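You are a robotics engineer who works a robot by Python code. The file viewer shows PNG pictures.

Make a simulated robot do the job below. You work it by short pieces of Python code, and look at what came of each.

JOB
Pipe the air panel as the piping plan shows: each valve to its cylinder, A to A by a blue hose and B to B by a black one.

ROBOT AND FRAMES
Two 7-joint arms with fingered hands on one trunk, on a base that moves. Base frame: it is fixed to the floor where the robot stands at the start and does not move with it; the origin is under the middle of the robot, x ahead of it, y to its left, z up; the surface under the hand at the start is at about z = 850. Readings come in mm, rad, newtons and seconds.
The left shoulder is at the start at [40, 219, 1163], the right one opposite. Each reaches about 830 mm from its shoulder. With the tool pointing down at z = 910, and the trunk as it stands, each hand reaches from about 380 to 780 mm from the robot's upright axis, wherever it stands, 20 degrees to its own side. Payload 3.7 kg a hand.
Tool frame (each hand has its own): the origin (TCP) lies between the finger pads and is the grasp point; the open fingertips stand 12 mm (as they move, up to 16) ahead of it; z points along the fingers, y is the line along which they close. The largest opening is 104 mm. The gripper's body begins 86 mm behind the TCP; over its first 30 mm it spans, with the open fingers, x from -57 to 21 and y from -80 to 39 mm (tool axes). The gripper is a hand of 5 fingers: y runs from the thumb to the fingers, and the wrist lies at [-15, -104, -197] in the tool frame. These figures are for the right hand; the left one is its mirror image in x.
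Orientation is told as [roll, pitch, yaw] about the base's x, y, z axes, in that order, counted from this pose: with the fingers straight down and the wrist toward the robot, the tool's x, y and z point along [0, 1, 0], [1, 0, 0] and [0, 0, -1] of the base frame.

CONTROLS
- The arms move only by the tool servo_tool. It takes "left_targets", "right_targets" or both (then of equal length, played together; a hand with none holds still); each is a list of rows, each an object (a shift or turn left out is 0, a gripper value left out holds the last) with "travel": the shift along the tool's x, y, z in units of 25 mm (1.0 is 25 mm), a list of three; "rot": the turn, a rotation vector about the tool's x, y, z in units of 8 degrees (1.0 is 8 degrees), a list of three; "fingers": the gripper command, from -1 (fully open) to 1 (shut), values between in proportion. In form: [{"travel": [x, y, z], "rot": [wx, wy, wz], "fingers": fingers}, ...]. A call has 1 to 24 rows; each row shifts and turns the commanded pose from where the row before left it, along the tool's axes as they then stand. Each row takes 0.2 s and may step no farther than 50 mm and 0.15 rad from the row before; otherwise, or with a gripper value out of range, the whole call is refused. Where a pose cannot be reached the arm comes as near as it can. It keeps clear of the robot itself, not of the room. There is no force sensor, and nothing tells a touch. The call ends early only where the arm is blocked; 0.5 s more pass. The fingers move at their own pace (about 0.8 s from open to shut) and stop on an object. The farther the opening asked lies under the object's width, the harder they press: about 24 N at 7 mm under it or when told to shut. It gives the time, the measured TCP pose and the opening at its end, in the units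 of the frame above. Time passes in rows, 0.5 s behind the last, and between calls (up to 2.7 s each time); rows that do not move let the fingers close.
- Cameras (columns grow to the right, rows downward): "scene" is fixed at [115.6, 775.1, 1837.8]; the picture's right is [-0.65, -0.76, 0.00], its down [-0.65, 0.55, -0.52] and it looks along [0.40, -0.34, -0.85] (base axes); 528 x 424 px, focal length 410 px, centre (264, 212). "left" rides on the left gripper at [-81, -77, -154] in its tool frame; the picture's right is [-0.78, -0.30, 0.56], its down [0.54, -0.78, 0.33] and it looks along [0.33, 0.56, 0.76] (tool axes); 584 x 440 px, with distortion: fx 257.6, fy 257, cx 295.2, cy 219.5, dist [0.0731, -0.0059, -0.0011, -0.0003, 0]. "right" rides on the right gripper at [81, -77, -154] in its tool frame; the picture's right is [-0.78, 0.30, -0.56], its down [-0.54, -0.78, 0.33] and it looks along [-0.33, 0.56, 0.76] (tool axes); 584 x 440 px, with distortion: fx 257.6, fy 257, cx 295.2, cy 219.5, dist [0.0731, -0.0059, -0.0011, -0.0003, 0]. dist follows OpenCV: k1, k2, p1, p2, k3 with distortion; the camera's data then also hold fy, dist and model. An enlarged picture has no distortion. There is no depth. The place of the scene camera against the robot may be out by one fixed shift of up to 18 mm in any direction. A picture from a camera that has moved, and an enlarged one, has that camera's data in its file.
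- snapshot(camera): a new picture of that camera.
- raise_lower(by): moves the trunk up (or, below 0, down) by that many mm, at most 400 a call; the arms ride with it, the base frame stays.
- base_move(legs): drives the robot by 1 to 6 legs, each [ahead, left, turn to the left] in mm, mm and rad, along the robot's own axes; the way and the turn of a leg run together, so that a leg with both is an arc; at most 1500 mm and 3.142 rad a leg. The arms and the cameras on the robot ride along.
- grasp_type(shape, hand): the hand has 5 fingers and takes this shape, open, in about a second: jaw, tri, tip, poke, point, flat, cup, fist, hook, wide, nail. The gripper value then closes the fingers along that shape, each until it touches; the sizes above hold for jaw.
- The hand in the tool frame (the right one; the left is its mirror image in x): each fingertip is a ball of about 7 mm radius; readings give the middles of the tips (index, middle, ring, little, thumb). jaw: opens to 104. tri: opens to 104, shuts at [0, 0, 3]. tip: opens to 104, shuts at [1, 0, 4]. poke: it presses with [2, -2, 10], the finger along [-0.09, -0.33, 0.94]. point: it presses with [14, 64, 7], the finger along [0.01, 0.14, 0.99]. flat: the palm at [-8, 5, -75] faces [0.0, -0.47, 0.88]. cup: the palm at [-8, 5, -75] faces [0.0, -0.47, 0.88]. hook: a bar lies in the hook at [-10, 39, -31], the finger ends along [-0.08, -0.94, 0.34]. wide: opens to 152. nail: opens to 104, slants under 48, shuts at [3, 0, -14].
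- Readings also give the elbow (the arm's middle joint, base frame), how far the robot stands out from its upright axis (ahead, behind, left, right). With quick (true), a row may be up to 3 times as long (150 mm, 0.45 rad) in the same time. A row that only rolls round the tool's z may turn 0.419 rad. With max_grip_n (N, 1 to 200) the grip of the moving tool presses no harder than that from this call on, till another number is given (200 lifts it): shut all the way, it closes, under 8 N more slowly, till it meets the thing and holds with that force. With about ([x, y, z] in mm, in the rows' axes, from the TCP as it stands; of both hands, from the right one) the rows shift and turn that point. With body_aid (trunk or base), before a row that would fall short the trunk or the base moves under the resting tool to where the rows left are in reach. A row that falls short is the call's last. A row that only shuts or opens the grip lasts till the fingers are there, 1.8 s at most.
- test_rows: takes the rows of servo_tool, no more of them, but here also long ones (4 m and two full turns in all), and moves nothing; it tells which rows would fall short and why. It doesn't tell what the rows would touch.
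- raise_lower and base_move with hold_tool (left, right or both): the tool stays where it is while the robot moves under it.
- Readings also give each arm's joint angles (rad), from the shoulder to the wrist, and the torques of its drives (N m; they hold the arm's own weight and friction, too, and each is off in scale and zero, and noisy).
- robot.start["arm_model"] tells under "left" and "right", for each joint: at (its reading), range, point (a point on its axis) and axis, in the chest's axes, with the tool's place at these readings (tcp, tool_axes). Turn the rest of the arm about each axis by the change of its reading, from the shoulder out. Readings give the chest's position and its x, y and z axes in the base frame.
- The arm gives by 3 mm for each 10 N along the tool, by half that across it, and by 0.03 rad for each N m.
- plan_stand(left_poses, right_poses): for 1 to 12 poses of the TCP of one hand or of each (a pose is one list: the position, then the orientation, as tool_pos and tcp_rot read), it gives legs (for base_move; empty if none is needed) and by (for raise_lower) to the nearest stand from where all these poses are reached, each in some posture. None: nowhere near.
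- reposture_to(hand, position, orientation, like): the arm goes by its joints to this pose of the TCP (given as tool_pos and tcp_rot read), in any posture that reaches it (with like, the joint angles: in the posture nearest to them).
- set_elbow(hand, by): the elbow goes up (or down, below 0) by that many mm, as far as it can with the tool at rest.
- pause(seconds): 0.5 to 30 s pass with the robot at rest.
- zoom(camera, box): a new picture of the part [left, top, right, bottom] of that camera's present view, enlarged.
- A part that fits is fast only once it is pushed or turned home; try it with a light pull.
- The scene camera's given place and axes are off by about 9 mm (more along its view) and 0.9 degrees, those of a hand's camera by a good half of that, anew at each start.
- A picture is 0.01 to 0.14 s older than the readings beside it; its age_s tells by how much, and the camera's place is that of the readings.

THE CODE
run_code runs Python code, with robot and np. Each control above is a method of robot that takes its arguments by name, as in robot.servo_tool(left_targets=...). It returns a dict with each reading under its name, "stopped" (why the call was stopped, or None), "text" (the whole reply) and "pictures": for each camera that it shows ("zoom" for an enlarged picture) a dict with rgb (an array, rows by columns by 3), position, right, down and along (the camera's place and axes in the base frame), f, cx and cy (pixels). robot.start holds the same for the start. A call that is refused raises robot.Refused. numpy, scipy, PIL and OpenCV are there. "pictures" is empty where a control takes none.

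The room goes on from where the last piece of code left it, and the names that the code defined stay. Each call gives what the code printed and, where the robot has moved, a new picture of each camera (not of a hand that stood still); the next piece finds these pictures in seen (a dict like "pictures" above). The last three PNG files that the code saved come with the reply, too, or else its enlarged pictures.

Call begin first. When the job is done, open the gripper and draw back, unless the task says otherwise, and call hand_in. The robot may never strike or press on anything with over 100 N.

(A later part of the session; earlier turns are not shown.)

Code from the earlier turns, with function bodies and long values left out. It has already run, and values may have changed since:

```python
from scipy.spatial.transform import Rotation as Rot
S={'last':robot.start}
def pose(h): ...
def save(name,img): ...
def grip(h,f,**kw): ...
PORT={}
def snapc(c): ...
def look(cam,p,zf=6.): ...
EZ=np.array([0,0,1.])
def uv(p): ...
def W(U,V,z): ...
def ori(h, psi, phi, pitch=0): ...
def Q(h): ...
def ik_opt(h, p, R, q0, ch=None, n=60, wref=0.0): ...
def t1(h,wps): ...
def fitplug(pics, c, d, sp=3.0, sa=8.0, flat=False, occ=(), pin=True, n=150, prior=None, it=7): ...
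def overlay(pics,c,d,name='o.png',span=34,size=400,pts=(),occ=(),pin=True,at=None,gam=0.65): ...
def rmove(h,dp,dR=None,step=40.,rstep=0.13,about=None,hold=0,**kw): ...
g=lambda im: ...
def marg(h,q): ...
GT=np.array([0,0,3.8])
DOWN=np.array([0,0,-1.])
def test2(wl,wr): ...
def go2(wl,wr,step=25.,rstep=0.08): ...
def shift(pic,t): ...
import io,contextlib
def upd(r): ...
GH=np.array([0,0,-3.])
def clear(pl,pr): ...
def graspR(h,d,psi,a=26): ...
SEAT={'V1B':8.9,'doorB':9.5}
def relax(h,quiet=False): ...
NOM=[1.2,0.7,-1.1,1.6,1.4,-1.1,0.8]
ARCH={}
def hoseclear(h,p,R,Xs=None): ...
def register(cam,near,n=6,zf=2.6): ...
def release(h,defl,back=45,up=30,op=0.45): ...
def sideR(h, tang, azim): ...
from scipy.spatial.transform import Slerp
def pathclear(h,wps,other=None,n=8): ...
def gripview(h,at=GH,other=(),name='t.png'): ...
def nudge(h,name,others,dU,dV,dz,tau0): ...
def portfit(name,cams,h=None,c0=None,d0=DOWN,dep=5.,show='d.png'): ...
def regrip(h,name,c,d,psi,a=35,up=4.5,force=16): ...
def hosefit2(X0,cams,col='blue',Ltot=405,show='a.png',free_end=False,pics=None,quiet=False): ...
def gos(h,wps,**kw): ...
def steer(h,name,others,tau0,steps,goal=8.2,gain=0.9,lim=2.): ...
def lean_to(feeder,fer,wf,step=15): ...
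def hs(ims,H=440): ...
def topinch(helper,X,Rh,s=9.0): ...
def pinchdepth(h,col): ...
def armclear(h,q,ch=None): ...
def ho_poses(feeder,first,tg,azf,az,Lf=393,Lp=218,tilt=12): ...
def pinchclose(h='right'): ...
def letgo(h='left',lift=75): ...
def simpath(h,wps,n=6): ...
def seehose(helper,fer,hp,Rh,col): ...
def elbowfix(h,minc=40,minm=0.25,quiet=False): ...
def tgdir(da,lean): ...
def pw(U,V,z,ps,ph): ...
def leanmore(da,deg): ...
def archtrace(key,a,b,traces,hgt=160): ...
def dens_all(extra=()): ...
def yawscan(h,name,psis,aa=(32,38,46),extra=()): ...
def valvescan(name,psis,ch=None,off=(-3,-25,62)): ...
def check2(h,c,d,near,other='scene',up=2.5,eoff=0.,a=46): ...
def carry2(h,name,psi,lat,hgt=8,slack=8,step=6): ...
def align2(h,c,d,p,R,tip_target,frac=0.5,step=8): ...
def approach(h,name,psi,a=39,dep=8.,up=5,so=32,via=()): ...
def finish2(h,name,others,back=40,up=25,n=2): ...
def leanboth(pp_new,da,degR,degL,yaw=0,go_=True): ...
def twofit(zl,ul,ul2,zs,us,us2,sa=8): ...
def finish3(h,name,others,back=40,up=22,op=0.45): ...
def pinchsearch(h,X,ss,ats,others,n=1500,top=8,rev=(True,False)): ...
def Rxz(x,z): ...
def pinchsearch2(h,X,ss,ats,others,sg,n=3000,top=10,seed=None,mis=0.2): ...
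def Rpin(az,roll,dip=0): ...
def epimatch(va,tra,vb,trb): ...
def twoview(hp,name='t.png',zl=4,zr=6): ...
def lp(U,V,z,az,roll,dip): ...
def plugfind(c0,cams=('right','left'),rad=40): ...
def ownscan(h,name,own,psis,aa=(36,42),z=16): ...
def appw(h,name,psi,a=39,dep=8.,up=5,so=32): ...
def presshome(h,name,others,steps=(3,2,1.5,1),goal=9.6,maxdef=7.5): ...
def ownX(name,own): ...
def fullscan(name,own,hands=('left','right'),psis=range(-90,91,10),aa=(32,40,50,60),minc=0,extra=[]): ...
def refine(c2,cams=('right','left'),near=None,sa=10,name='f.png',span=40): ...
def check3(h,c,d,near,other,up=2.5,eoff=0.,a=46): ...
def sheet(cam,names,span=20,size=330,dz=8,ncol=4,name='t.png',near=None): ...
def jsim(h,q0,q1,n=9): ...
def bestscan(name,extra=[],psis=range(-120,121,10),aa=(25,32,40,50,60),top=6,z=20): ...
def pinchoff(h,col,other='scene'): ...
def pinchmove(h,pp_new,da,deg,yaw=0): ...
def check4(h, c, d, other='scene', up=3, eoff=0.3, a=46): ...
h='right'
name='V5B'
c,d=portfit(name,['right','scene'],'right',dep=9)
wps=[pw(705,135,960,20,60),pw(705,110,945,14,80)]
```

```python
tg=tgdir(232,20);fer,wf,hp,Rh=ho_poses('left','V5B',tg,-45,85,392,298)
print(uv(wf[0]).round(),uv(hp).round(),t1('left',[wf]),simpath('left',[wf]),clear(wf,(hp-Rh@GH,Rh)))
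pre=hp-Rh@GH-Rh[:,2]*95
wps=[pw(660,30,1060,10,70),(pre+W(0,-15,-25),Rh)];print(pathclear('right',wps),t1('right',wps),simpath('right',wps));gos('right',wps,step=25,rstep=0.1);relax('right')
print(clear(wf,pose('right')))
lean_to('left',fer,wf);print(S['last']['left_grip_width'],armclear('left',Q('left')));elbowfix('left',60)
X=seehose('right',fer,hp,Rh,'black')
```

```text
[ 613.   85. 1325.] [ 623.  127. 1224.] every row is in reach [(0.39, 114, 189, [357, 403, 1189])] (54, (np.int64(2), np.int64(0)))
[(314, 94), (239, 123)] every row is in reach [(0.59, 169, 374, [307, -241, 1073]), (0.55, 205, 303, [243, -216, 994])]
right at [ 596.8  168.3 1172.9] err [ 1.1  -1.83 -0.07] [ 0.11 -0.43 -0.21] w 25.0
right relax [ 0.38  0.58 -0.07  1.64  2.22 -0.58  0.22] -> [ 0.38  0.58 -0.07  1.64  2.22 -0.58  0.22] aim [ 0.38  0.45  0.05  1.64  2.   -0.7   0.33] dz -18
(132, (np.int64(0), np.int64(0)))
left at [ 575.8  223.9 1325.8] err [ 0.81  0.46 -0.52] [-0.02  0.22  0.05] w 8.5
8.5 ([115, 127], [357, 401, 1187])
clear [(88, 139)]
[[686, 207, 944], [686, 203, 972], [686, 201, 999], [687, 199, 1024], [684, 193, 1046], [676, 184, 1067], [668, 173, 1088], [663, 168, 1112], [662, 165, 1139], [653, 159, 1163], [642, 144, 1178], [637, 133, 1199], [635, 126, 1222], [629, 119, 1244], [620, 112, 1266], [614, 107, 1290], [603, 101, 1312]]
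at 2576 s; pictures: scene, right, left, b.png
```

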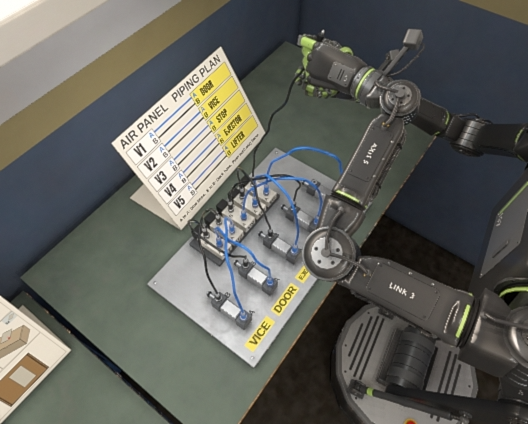

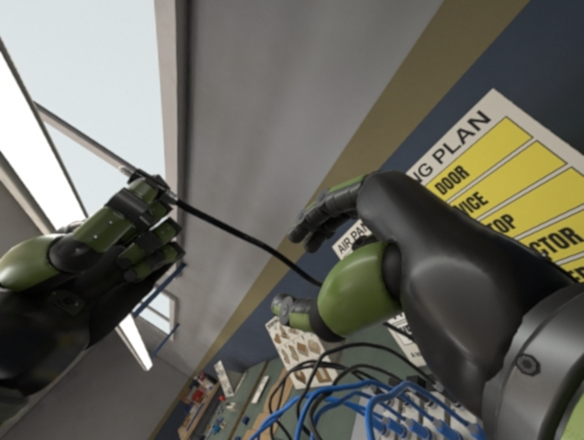

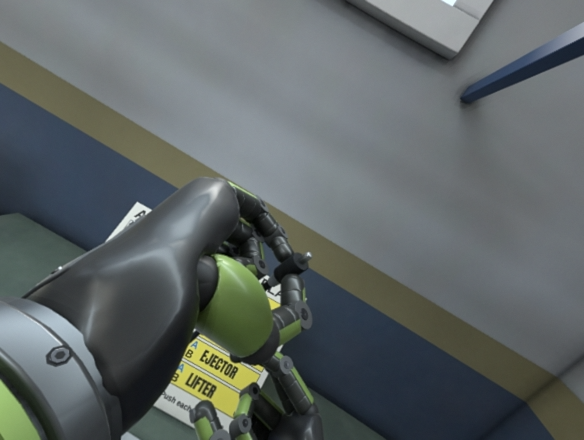

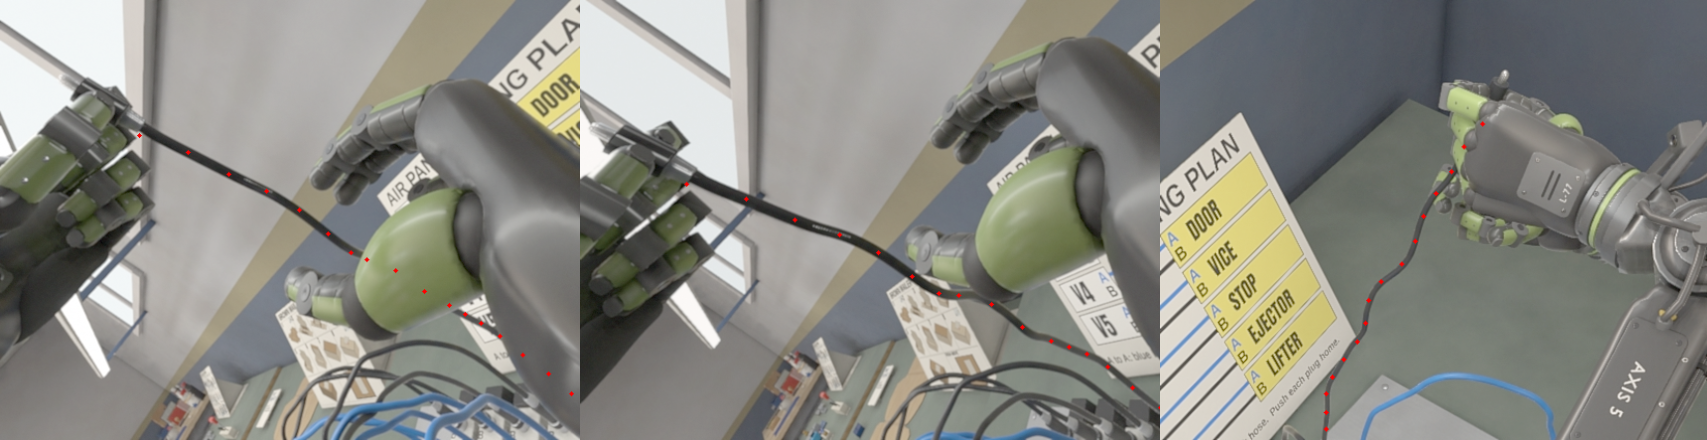

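```python
X5=X.copy();Rh2=topinch('right',X,Rh,s=11.8);pinchdepth('right','black');off=pinchoff('right','black')
```

```text
[ 635.15  127.46 1217.52] [(64, 98)]
right at [ 587.4  274.1 1217.8] err [ 0.46 -0.38  0.59] [-0.04  0.13  0.38] w 38.0
[(np.float64(5.55), array([-7.9, -0.6, -2.6])), (np.float64(5.6), array([ 0. , -0.2, -2.9])), (np.float64(5.7), array([ 8.,  0., -3.]))]
5.6 [-0.88  0.47] 0.2
5.47 [0.93 0.38] 0.9
hose y,z [ 0.5 -1.6]
at 2578 s; pictures: scene, right, t.png
```

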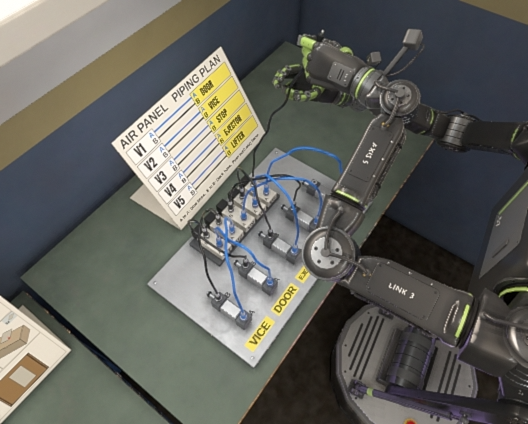

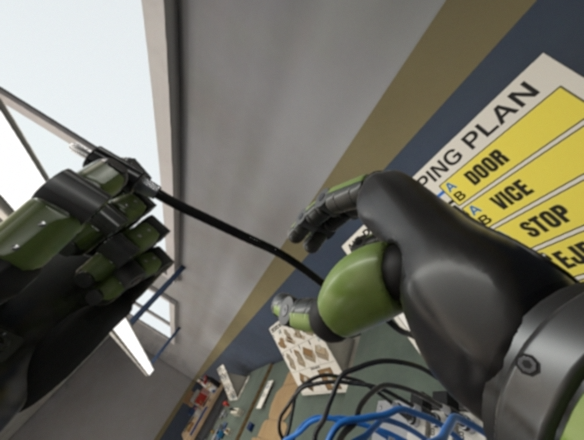

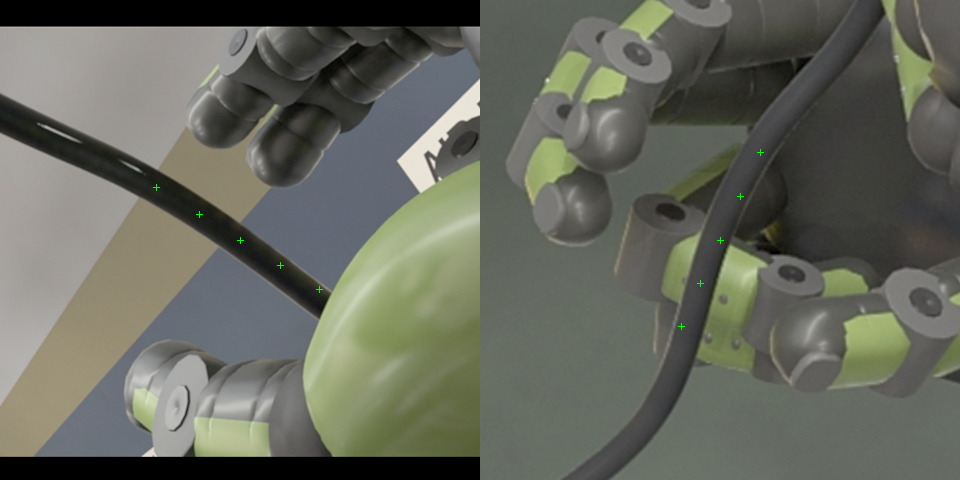

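```python
R=pose('right')[1];rmove('right',R[:,2]*2.0,step=3);pinchclose('right')
pp=pose('right')[0]+pose('right')[1]@GH;print(uv(pp),uv(pose('right')[1][:,0]).round(2))
leanboth(pp+W(-6,0,-2),190,10,22,yaw=0)
```

```text
0.0 [[9.7, 2.7, 4.4], [-8.6, 4.2, 3.4], [-24.3, -6.5, -63.0], [-36.0, -5.8, -69.9], [0.6, -8.9, 3.5]]
[ 636.47  129.9  1218.13] [-0.19 -0.28  0.94]
pinch-ferrule 289.0 -> 289.0 x [-0.35 -0.31  0.89] left [ 569.   80. 1303.] hands 63 87 [(0.41, 100, 104, [346, 425, 1148])] [(0.72, 105, 149, [289, -125, 982])]
every row is in reach
left [ 570.   78. 1302.] err [-1.5  1.2  0.6] [ 0.1 -0.1 -0.3] w 8.5 [ 1.29  0.05 -1.32  1.82 -0.57 -1.35  2.39]
right [ 630.  132. 1218.] err [ 0.1  0.3 -0.9] [-0.1 -0.3 -0.3] w 0.0 [ 0.55  0.34 -0.21  1.6   2.12 -0.47  0.08]
at 2584 s; pictures: scene, right, left, t.png
```

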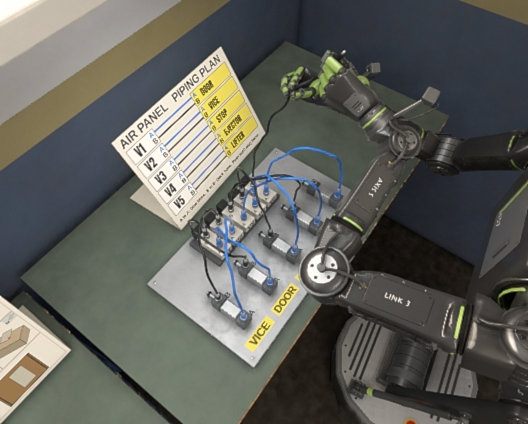

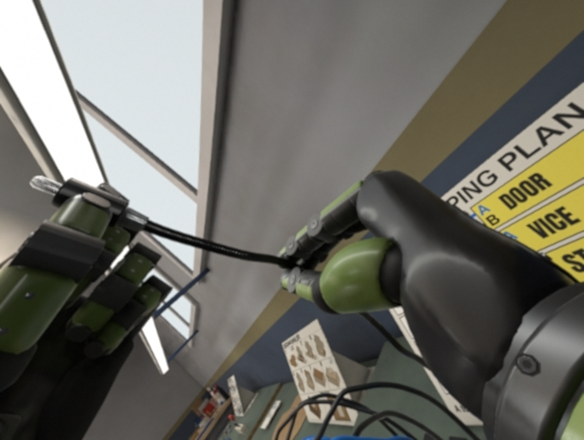

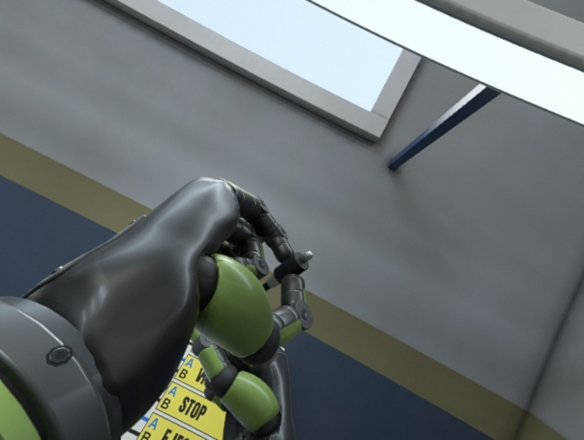

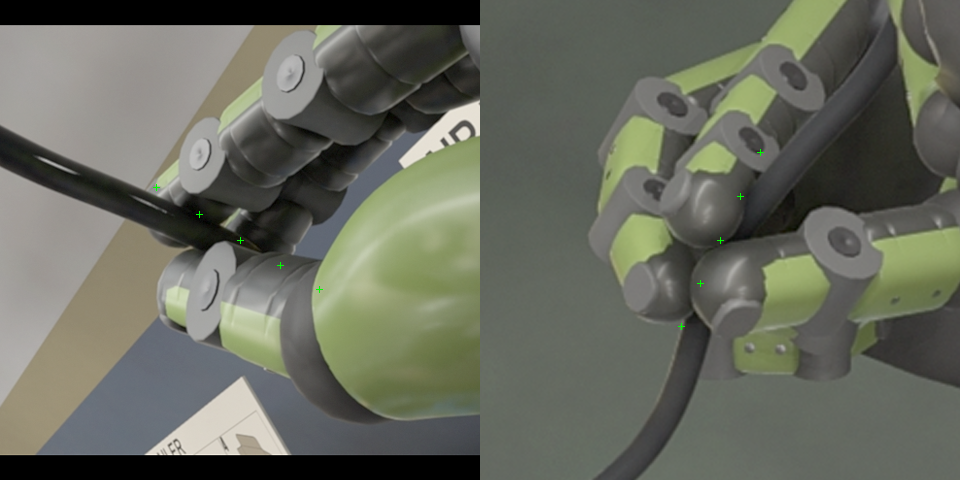

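```python
a1=letgo('left');save('t.png',hs([g(snapc('right')['rgb']),g(look('scene',W(600,120,1200),2.5)['rgb'])]))
print(uv(pose('left')[0]),Q('left').round(2))
```

```text
left at [ 506.2  173.5 1361.2] err [-0.33 -1.15  0.51] [ 0.09 -0.09  0.08] w 28.8
[ 533.01   52.13 1361.  ] [ 1.45 -0.04 -1.29  1.86 -0.42 -1.5   2.31]
at 2590 s; pictures: scene, left, t.png
```

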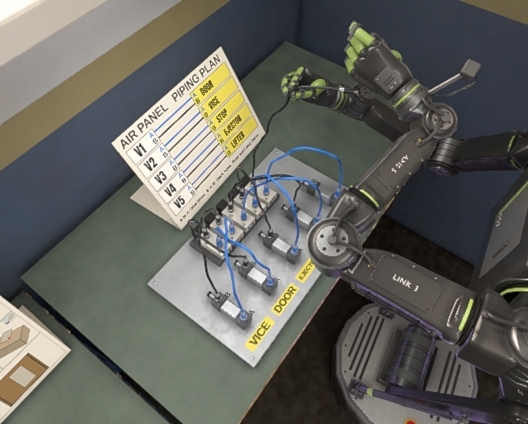

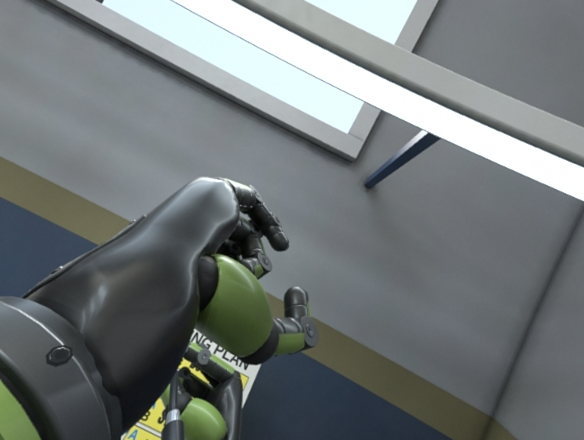

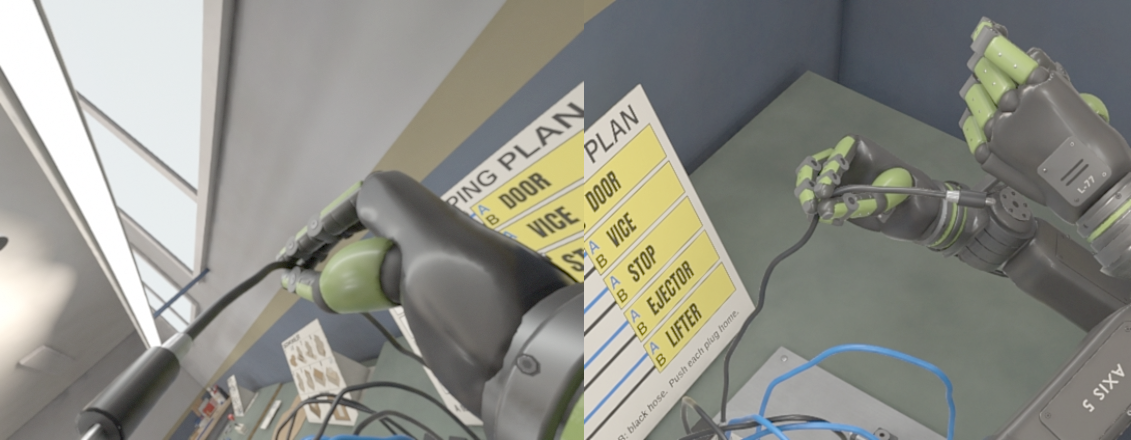

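```python
upd(robot.grasp_type(shape='tri',hand='left'));grip('left',0.35,max_grip_n=8)
hp=W(652,162,1150);tl_=W(-0.3,-0.32,0.9)
Rl=sideR('left',tl_,-60)@Rot.from_rotvec([0,np.radians(10),0]).as_matrix();wl=(hp-Rl@GH,Rl)
print(uv(Rl[:,2]).round(2),hoseclear('left',*wl),clear(wl,pose('right')))
wps=[(W(540,170,1350),Slerp([0,1],Rot.from_matrix([pose('left')[1],Rl]))(0.5).as_matrix()),(hp-Rl[:,2]*85+[0,0,50],Rl),(hp-Rl[:,2]*60+[0,0,8],Rl)]
print(t1('left',wps),pathclear('left',wps),simpath('left',wps+[wl]))
```

```text
[ 0.59 -0.76 -0.27] [ 79  80  40  65  20  50  30  17  21  38 127 103] (29, (np.int64(0), np.int64(2)))
every row is in reach [(113, 217), (65, 90), (56, 47)] [(0.38, 117, 176, [322, 525, 1190]), (0.39, 123, 213, [269, 585, 1143]), (0.55, 88, 183, [272, 563, 1109]), (0.66, 41, 140, [298, 510, 1093])]
at 2593 s; pictures: scene, left
```

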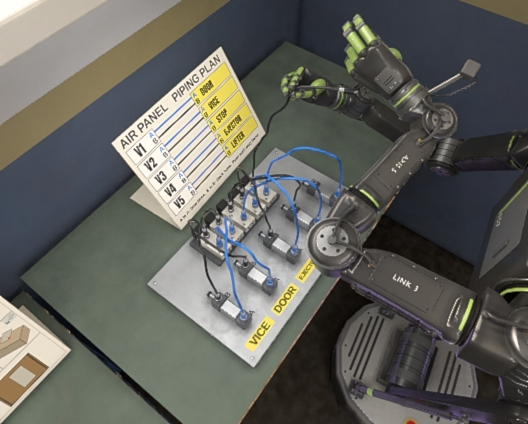

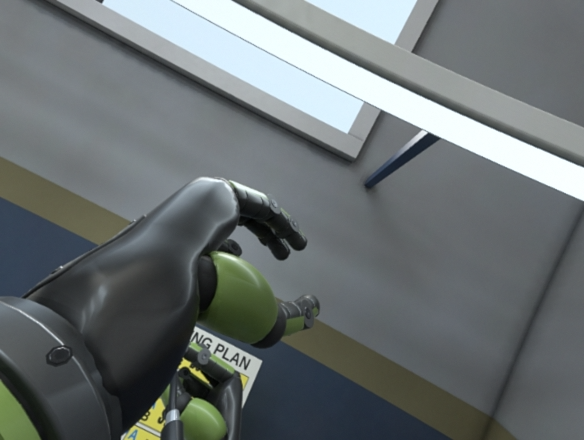

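```python
vsn=look('scene',W(660,170,1110),3)
gos('left',wps[:2],step=25,rstep=0.1);elbowfix('left',60);v2=look('left',hp,1.5)
gos('left',[(wps[2][0]+Rl@[0,-22,0],Rl)],step=15);elbowfix('left',60);v1=look('left',hp,1.5)
pp=pose('right')[0]+pose('right')[1]@GH;S['views']=[v1,v2,vsn];S['mask']=list(ARCH)
X0=X5[:13]+(pp-X5[12])*np.linspace(0,1,13)[:,None]
X=hosefit2(X0,None,'black',Ltot=302,pics=S['views'],show='b.png');S['mask']=()
```

```text
left at [ 533.7  359.6 1224.4] err [-0.35  0.47 -1.5 ] [-0.06  0.14  0.08] w 34.4
left at [ 538.3  330.3 1164.5] err [-0.77  0.88  0.37] [-0.06  0.14  0.03] w 34.4
[[686, 207, 944], [696, 188, 964], [706, 173, 985], [703, 159, 1008], [696, 158, 1034], [685, 162, 1058], [674, 165, 1082], [667, 167, 1107], [663, 169, 1132], [655, 162, 1154], [641, 149, 1171], [633, 138, 1192], [630, 131, 1217]]
at 2598 s; pictures: scene, left, b.png
```

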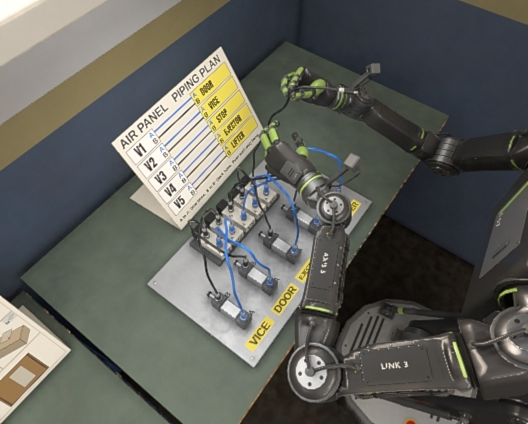

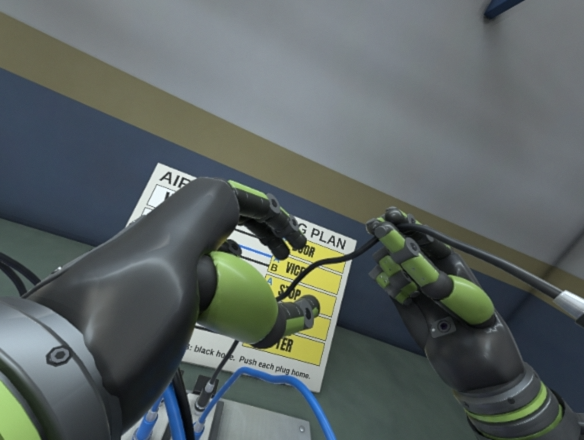

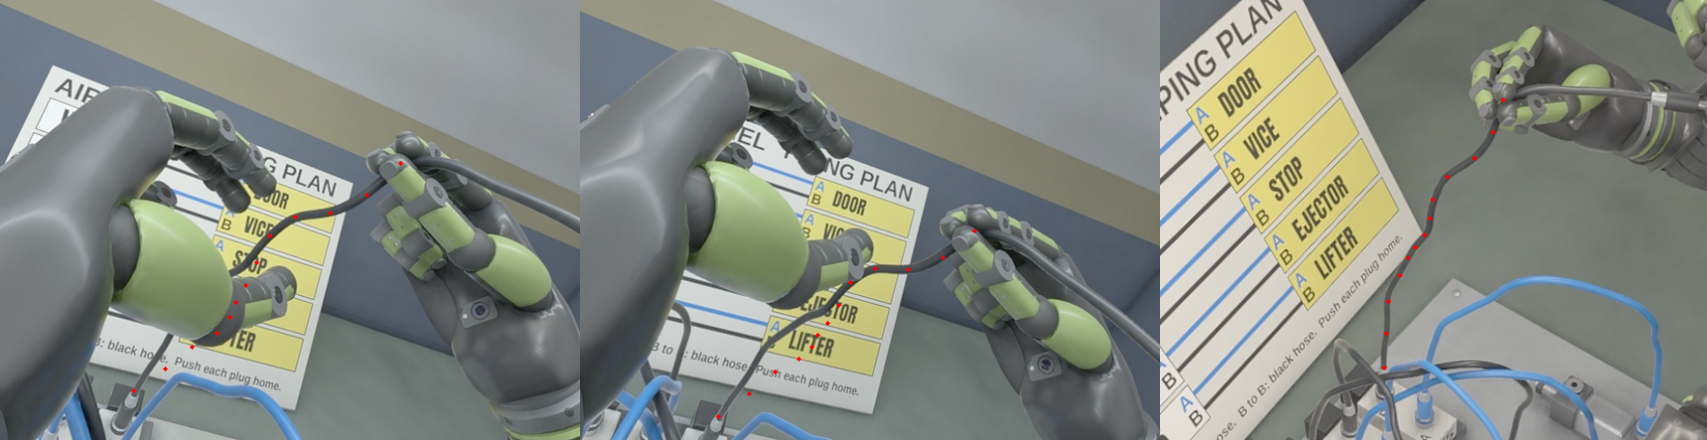

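```python
k1=v1['rgb'].shape[0]/440;k3=vsn['rgb'].shape[0]/440
tra=np.array([(234,274),(245,264),(258,248),(275,231),(297,218),(330,212),(367,195)])*k1
trb=(np.array([(1385,335),(1388,300),(1398,275),(1412,255),(1424,238),(1430,218),(1434,198),(1447,177),(1474,158),(1492,133)])-[1160,0])*k3
Y=epimatch(v1,tra,vsn,trb)
tra2=(np.array([(752,370),(775,343),(800,320),(830,302),(850,283),(875,269),(908,269)])-[580,0])*k1
Y2=epimatch(v2,tra2,vsn,trb)
```

```text
[235.6  275.87] [ 665.4  179.  1092.8] [0.2 0.2]
[246.67 265.8 ] [ 663.6  175.4 1104.4] [0.1 0.1]
[259.76 249.69] [ 661.7  172.9 1120.2] [0.1 0.1]
[276.88 232.58] [ 660.4  167.9 1137.1] [0.1 0.1]
[299.02 219.49] [ 654.1  160.7 1154.1] [0.2 0.2]
[332.25 213.45] [ 640.5  148.9 1171. ] [0.3 0.3]
[369.5  196.33] [ 633.1  138.6 1190.8] [1.4 1.4]
[173.17 372.52] [ 688.2  197.9 1000.4] [0. 0.]
[196.33 345.34] [ 684.2  191.8 1038.8] [0.2 0.2]
[221.5  322.18] [ 668.9  187.7 1081.7] [0.1 0.1]
[251.7  304.06] [ 661.7  176.4 1111.2] [0. 0.]
[271.84 284.93] [ 661.7  169.9 1131.5] [0. 0.]
[297.01 270.83] [ 655.5  161.7 1152.7] [0.2 0.2]
[330.24 270.83] [ 640.6  149.4 1170.7] [0.2 0.2]
at 2598 s; pictures: none, as the robot has not moved
```

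```python
hp=W(658.3,165.2,1143.5);tl_=W(-0.25,-0.33,0.91)
Rl=sideR('left',tl_,-60)@Rot.from_rotvec([0,np.radians(10),0]).as_matrix();wl=(hp-Rl@GH,Rl)
wps=[(wl[0]-Rl[:,2]*28,Rl),wl];print(t1('left',wps),pathclear('left',wps),simpath('left',wps),hoseclear('left',*wl))
gos('left',wps,step=8,rstep=0.05)
pinchdepth('left','black');off=pinchoff('left','black');gripview('left',other=['scene'])
```

```text
every row is in reach [(50, 28), (34, 15)] [(0.6, 58, 160, [291, 535, 1108]), (0.66, 41, 143, [302, 511, 1103])] [ 78  78  38  63  18  49  27  15  21  38 127 103]
left at [ 603.   312.2 1141.4] err [ 1.46 -1.01  1.19] [ 0.13 -0.04 -0.09] w 34.4
[(np.float64(5.66), array([ 8. , -0.1, -2.9])), (np.float64(5.76), array([ 0.2,  1. , -3.6])), (np.float64(5.86), array([-8.1,  1.4, -3.6]))]
5.76 [-0.9   0.44] -1.1
5.42 [-0.97 -0.24] -1.5
hose y,z [ 1.5 -2.6]
at 2601 s; pictures: scene, left, t.png
```

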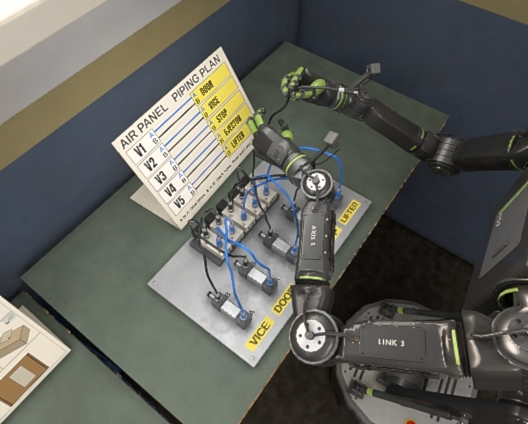

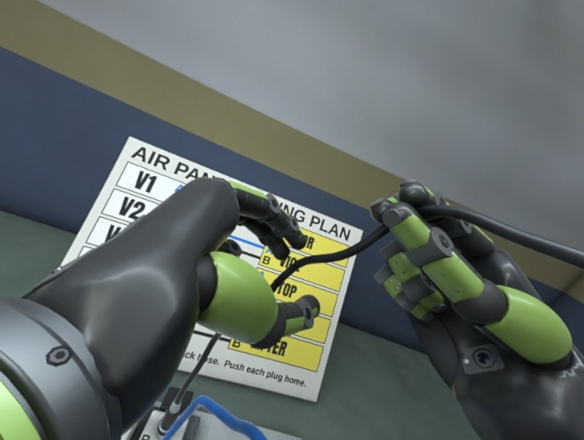

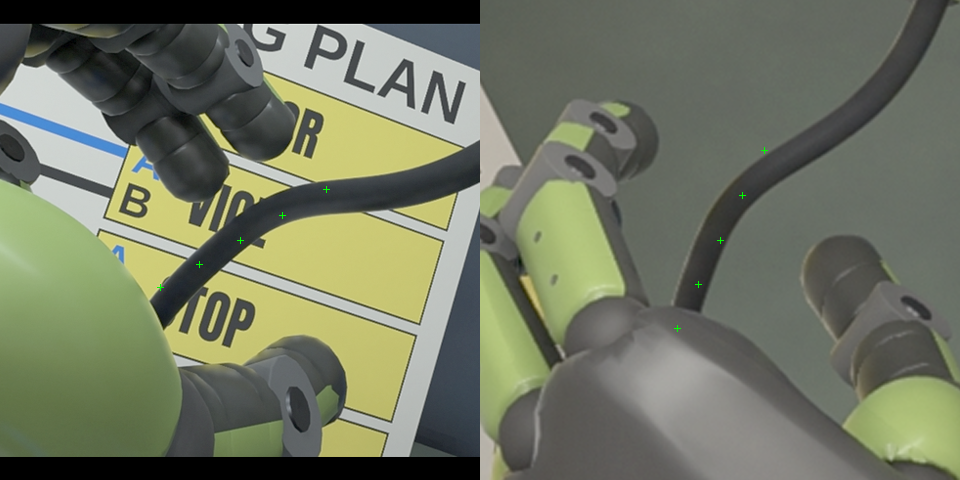

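```python
R=pose('left')[1];rmove('left',R@np.array([0,1,1.5]),step=3);pinchclose('left')
def lean2(pp_new,da,degL,degR):
    pL,RL=pose('left');pR,RR=pose('right');pp=pL+RL@GH;ax=np.cross(EZ,W(np.cos(np.radians(da)),np.sin(np.radians(da)),0))
    dL=Rot.from_rotvec(ax*np.radians(degL)).as_matrix();dM=Rot.from_rotvec(ax*np.radians((degL+degR)/2)).as_matrix();dR=Rot.from_rotvec(ax*np.radians(degR)).as_matrix()
    return [(pp_new-dL@RL@GH,dL@RL)],[(pp_new+dM@(pR+RR@GH-pp)*0.98-dR@RR@GH,dR@RR)]
for ppn,dl,dr in(((650,160,1146),12,22),((650,160,1146),20,30),((645,150,1140),12,22)):
    wl,wr=lean2(W(*ppn),222,dl,dr);print(ppn,np.linalg.norm(W(*ppn)-fer).round(),uv(-wl[0][1][:,0]).round(2),uv(wr[0][0]).round(),hoseclear('left',*wl[0]),hoseclear('right',*wr[0]).min(),clear(wl[0],wr[0])[0],simpath('left',wl),simpath('right',wr),test2(wl,wr)[:40])
print(np.linalg.norm(pose('left')[0]+pose('left')[1]@GH-fer))
```

```text
0.0 [[-9.8, 1.8, 3.7], [7.9, 1.5, 5.0], [25.1, -5.9, -63.9], [36.3, -7.4, -69.8], [-1.5, -8.5, 3.1]]
(650, 160, 1146) 211.0 [-0.28 -0.58  0.77] [ 608.  116. 1204.] [ 74  80  41  66  22  42  25  15  15  33 118  95] 60 31 [(0.68, 36, 137, [298, 509, 1094])] [(0.4, 67, 128, [275, -31, 964])] every row is in reach
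(650, 160, 1146) 211.0 [-0.35 -0.65  0.68] [ 602.  111. 1195.] [ 74  82  44  69  25  40  20  13  10  26 106  85] 51 31 [(0.69, 29, 137, [296, 509, 1091])] [(0.34, 53, 127, [282, -11, 971])] every row is in reach
(645, 150, 1140) 208.0 [-0.28 -0.58  0.77] [ 603.  106. 1198.] [ 68  79  37  62  16  33  22   9   9  27 116  93] 64 31 [(0.68, 31, 125, [299, 503, 1089])] [(0.42, 76, 132, [270, -37, 960])] every row is in reach
205.1867260993287
at 2605 s; pictures: scene, left, t.png
```

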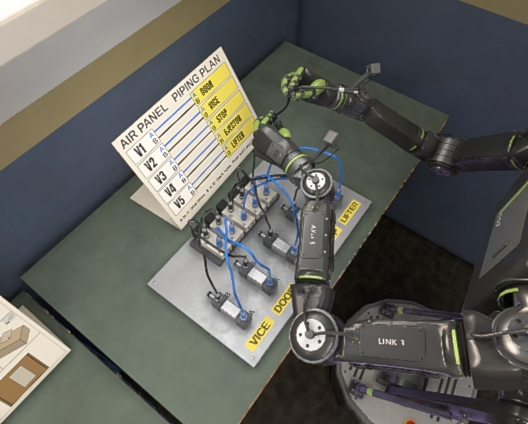

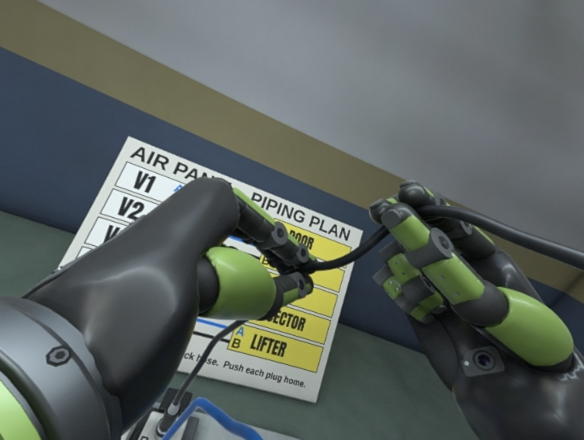

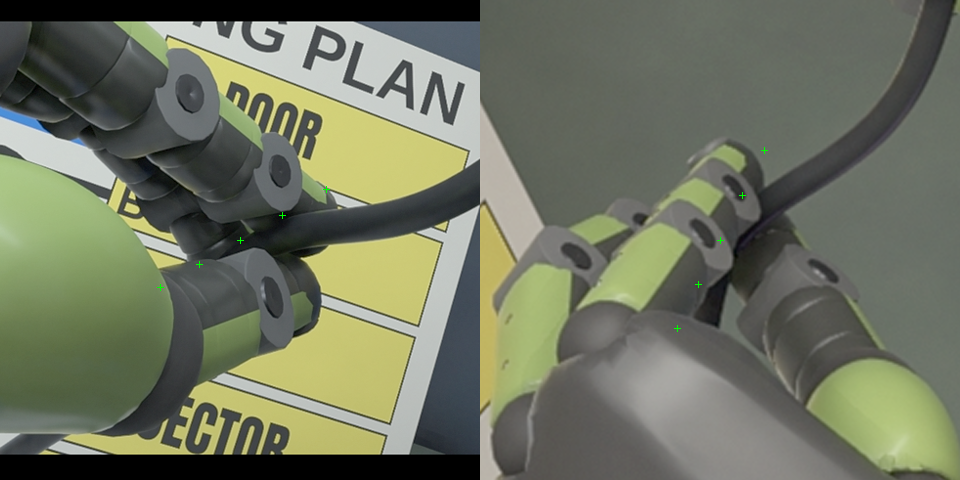

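```python
wl,wr=lean2(W(653,160,1141),222,10,20);print(hoseclear('left',*wl[0]),test2(wl,wr)[:40]);go2(wl,wr,step=6,rstep=0.04)
grip('right',0.2,max_grip_n=8);upd(robot.pause(seconds=0.8));ims=[g(look('scene',W(590,100,1150),3)['rgb'])]
p,R=pose('right');wps=[(p+W(12,-22,-3),R),(p+W(30,-50,-8),R)];print(t1('right',wps),pathclear('right',wps),simpath('right',wps))
gos('right',wps[:1],step=6);upd(robot.pause(seconds=0.5));ims.append(g(look('scene',W(590,100,1150),3)['rgb']));ims.append(g(snapc('left')['rgb']))
save('t.png',hs(ims))
```

```text
[ 72  78  38  62  17  40  22  10  11  29 115  92] every row is in reach
left [ 656.  159. 1140.] err [-1.2 -1.  -0.1] [-0.3  0.2 -0.2] w 0.0 [ 1.09  0.34 -1.25  1.66 -0.37 -0.73  2.3 ]
right [ 612.  116. 1203.] err [-0.7  2.  -2. ] [-0.1  0.1 -0.1] w 0.0 [ 0.51  0.02  0.09  1.38  2.35 -0.9  -0.43]
every row is in reach [(33, 63), (53, 83)] [(0.43, 75, 136, [287, -47, 970]), (0.46, 95, 161, [302, -61, 982])]
right at [ 586.2  236.3 1198.4] err [-0.34 -0.43  1.5 ] [-0.1  -0.    0.05] w 41.7
at 2612 s; pictures: scene, right, left, t.png
```

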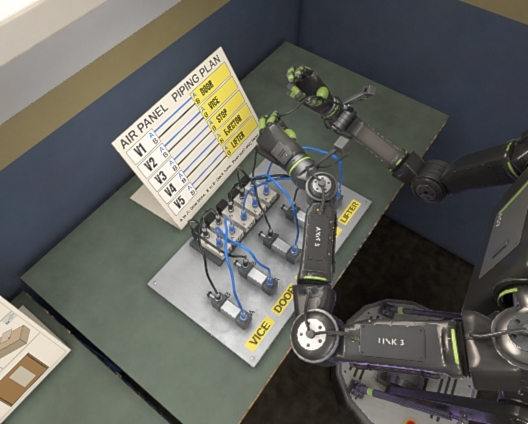

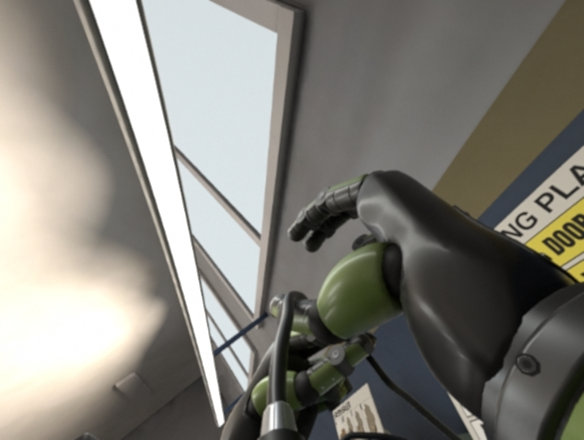

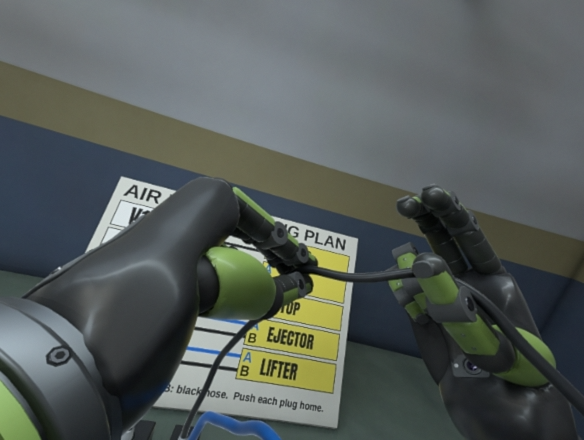

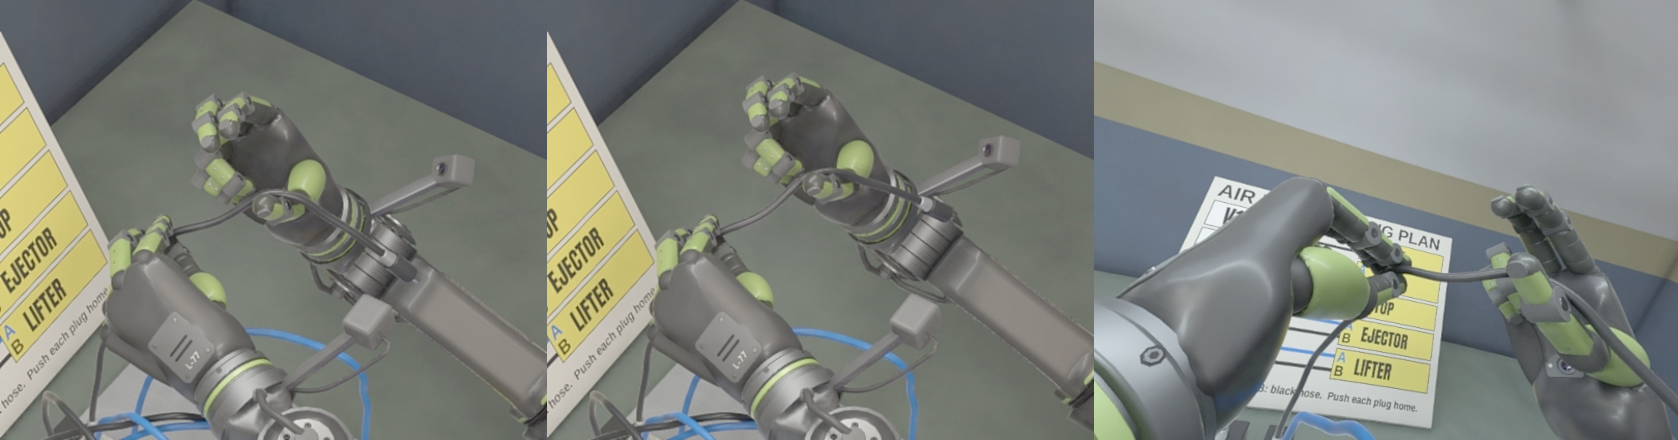

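```python
grip('right',-0.1,max_grip_n=8)
p,R=pose('right');w=(p+W(2,-2,-26),R);print(t1('right',[w]),pathclear('right',[w]),simpath('right',[w]))
gos('right',[w],step=6);upd(robot.pause(seconds=0.6));save('t.png',hs([g(look('scene',W(590,100,1150),4)['rgb']),g(look('left',pose('right')[0],2)['rgb']),g(look('right',pose('right')[0],2)['rgb'])]))
```

```text
every row is in reach [(45, 75)] [(0.45, 90, 155, [284, -44, 969])]
right at [ 586.5  234.9 1172.8] err [ 2.11  0.12 -0.8 ] [0. 0. 0.] w 56.8
at 2615 s; pictures: scene, right, t.png
```

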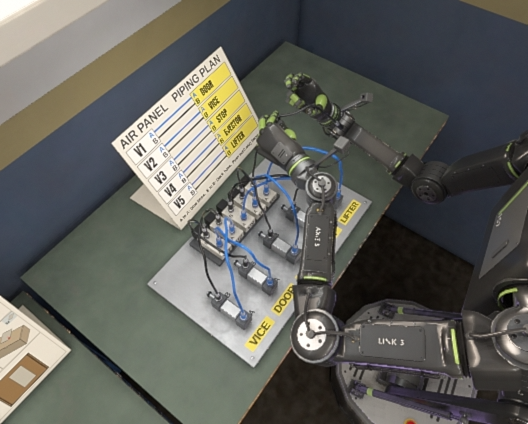

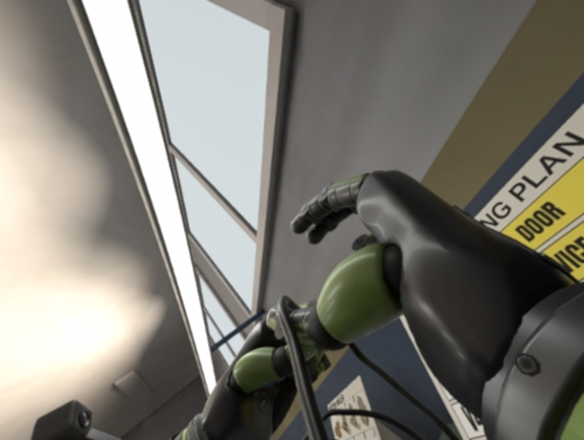

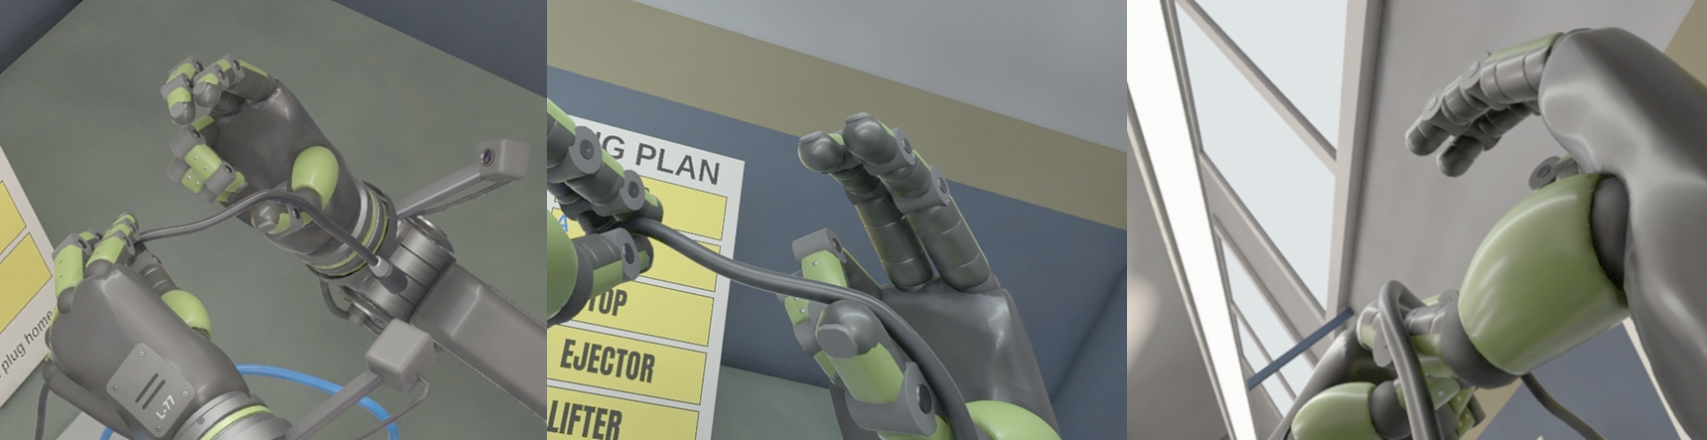

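```python
p,R=pose('right');print(uv(R[:,0]).round(2),uv(R[:,1]).round(2),uv(R[:,2]).round(2))
zh=R[:,2]*[1,1,0];zh/=np.linalg.norm(zh);dR=Rot.from_rotvec(np.cross(EZ,zh)*np.radians(18)).as_matrix()
th=np.array(S['last']['right_fingertips'][4]);tp=p+R@th
w=(tp+W(8,-12,-18)-dR@R@th,dR@R);print(uv(w[1][:,2]).round(2),t1('right',[w]),pathclear('right',[w]),simpath('right',[w]))
gos('right',[w],step=6,rstep=0.05);upd(robot.pause(seconds=0.6));save('t.png',hs([g(look('scene',W(590,100,1150),4)['rgb']),g(look('left',pose('right')[0],2)['rgb']),g(look('right',pose('right')[0],2)['rgb'])]))
```

```text
[-0.55 -0.5   0.67] [ 0.83 -0.19  0.53] [-0.14  0.85  0.52]
[-0.15  0.96  0.23] every row is in reach [(44, 74)] [(0.47, 99, 158, [300, -97, 984])]
right at [ 597.2  229.8 1158.6] err [-2.85  1.29 -0.01] [-0.14  0.35  0.1 ] w 56.7
at 2618 s; pictures: scene, right, t.png
```

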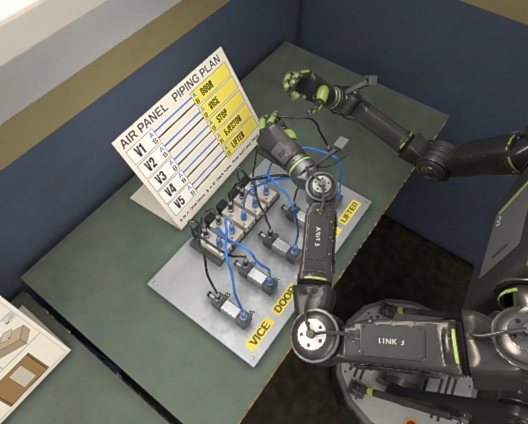

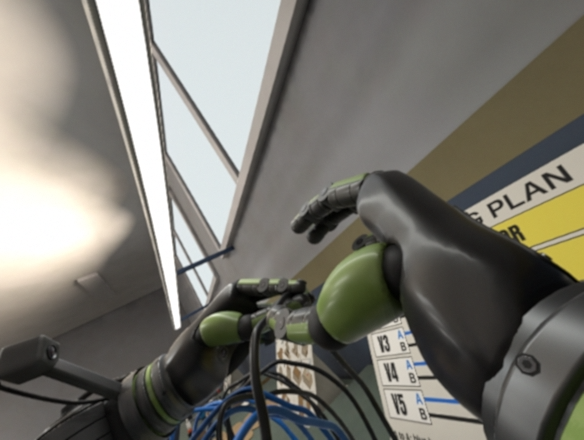

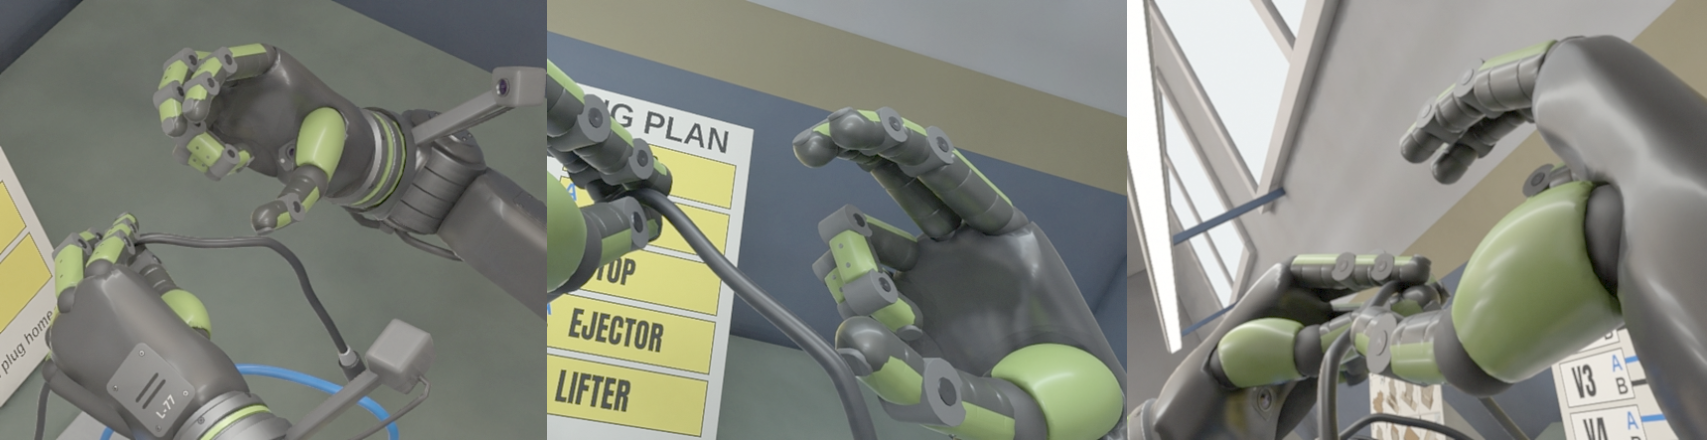

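```python
p,R=pose('right');Rg=graspR('right',DOWN,18,46)
wps=[(p+W(5,-55,0),R),(W(605,-20,1110),ori('right',12,65)),(W(590,-35,1020),Rg)];print(t1('right',wps),pathclear('right',wps),simpath('right',wps))
gos('right',wps,step=18,rstep=0.08);relax('right');grip('right',0.35,max_grip_n=8);upd(robot.pause(seconds=1.0))
cg=W(560,70,1000);zl=look('right',cg,2.5);zs=look('scene',cg,5);save('t.png',hs([g(zl['rgb']),g(zs['rgb'])]))
```

```text
every row is in reach [(45, 91), (97, 137), (153, 149)] [(0.55, 151, 176, [307, -126, 996]), (0.62, 215, 216, [270, -282, 1084]), (0.91, 278, 240, [261, -288, 1084])]
right at [ 581.1   99.9 1020. ] err [1.   2.51 0.  ] [-0.07 -0.45  0.15] w 56.7
right relax [ 0.59  0.95 -0.36  1.53  1.72 -1.12  0.22] -> [ 0.68  1.04 -0.55  1.53  1.84 -1.01  0.2 ] aim [ 0.69  1.05 -0.58  1.52  1.85 -1.    0.19] dz 29
at 2627 s; pictures: scene, right, t.png
```

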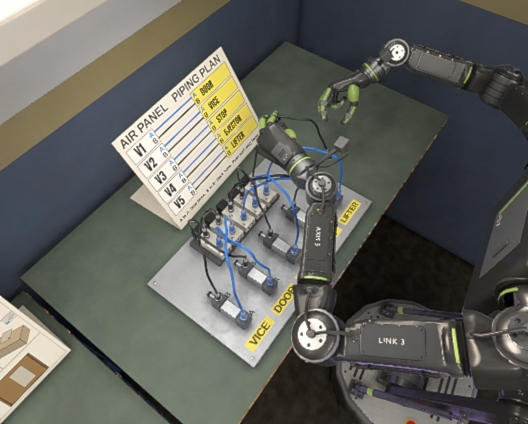

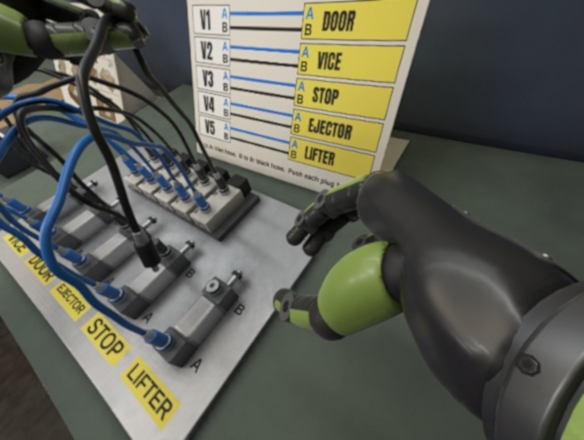

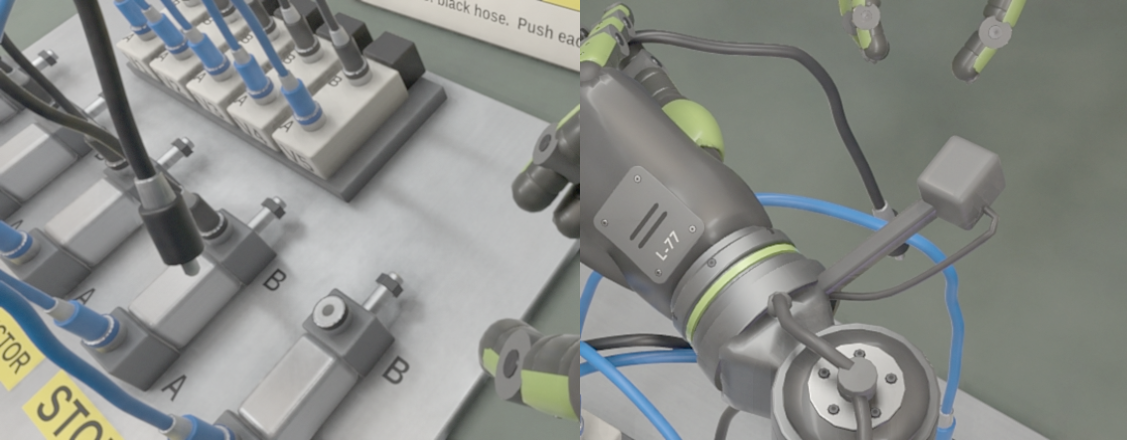

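```python
cn,dn=twofit(zl,(173,231),(147,180),zs,(893,236),(882,209))
with contextlib.redirect_stdout(io.StringIO()):tr=register('right',PORT['liftB'])
pics=[shift(look('right',cn,6),tr),look('scene',cn,6)];c,d,s=fitplug(pics,cn,dn,sp=2,sa=8);print(uv(c),uv(d),s);overlay(pics,c,d,name='f.png',span=40)
for psi in(10,20,30):
    R=graspR('right',d,psi,46);q,ok=ik_opt('right',c-R@GT,R,Q('right'))
    print(psi,ok,round(marg('right',q),2),hoseclear('right',c-R@GT,R),clear(pose('left'),(c-R@GT,R))[0])
```

```text
[ 533.59   82.94 1020.62] [0.2 0.2] [-0.32 -0.19 -0.93]
[ 535.42   82.91 1022.17] [-0.33 -0.16 -0.93] [0.5, 0.21]
10 True 0.7 [ 35  61  70  79  82  35  54  84 118 158 137 148] 99
20 True 0.84 [ 35  61  72  77  85  42  62  89 124 165 141 153] 93
30 True 0.82 [ 35  60  74  73  86  48  68  93 129 171 145 157] 88
at 2627 s; pictures: f.png
```

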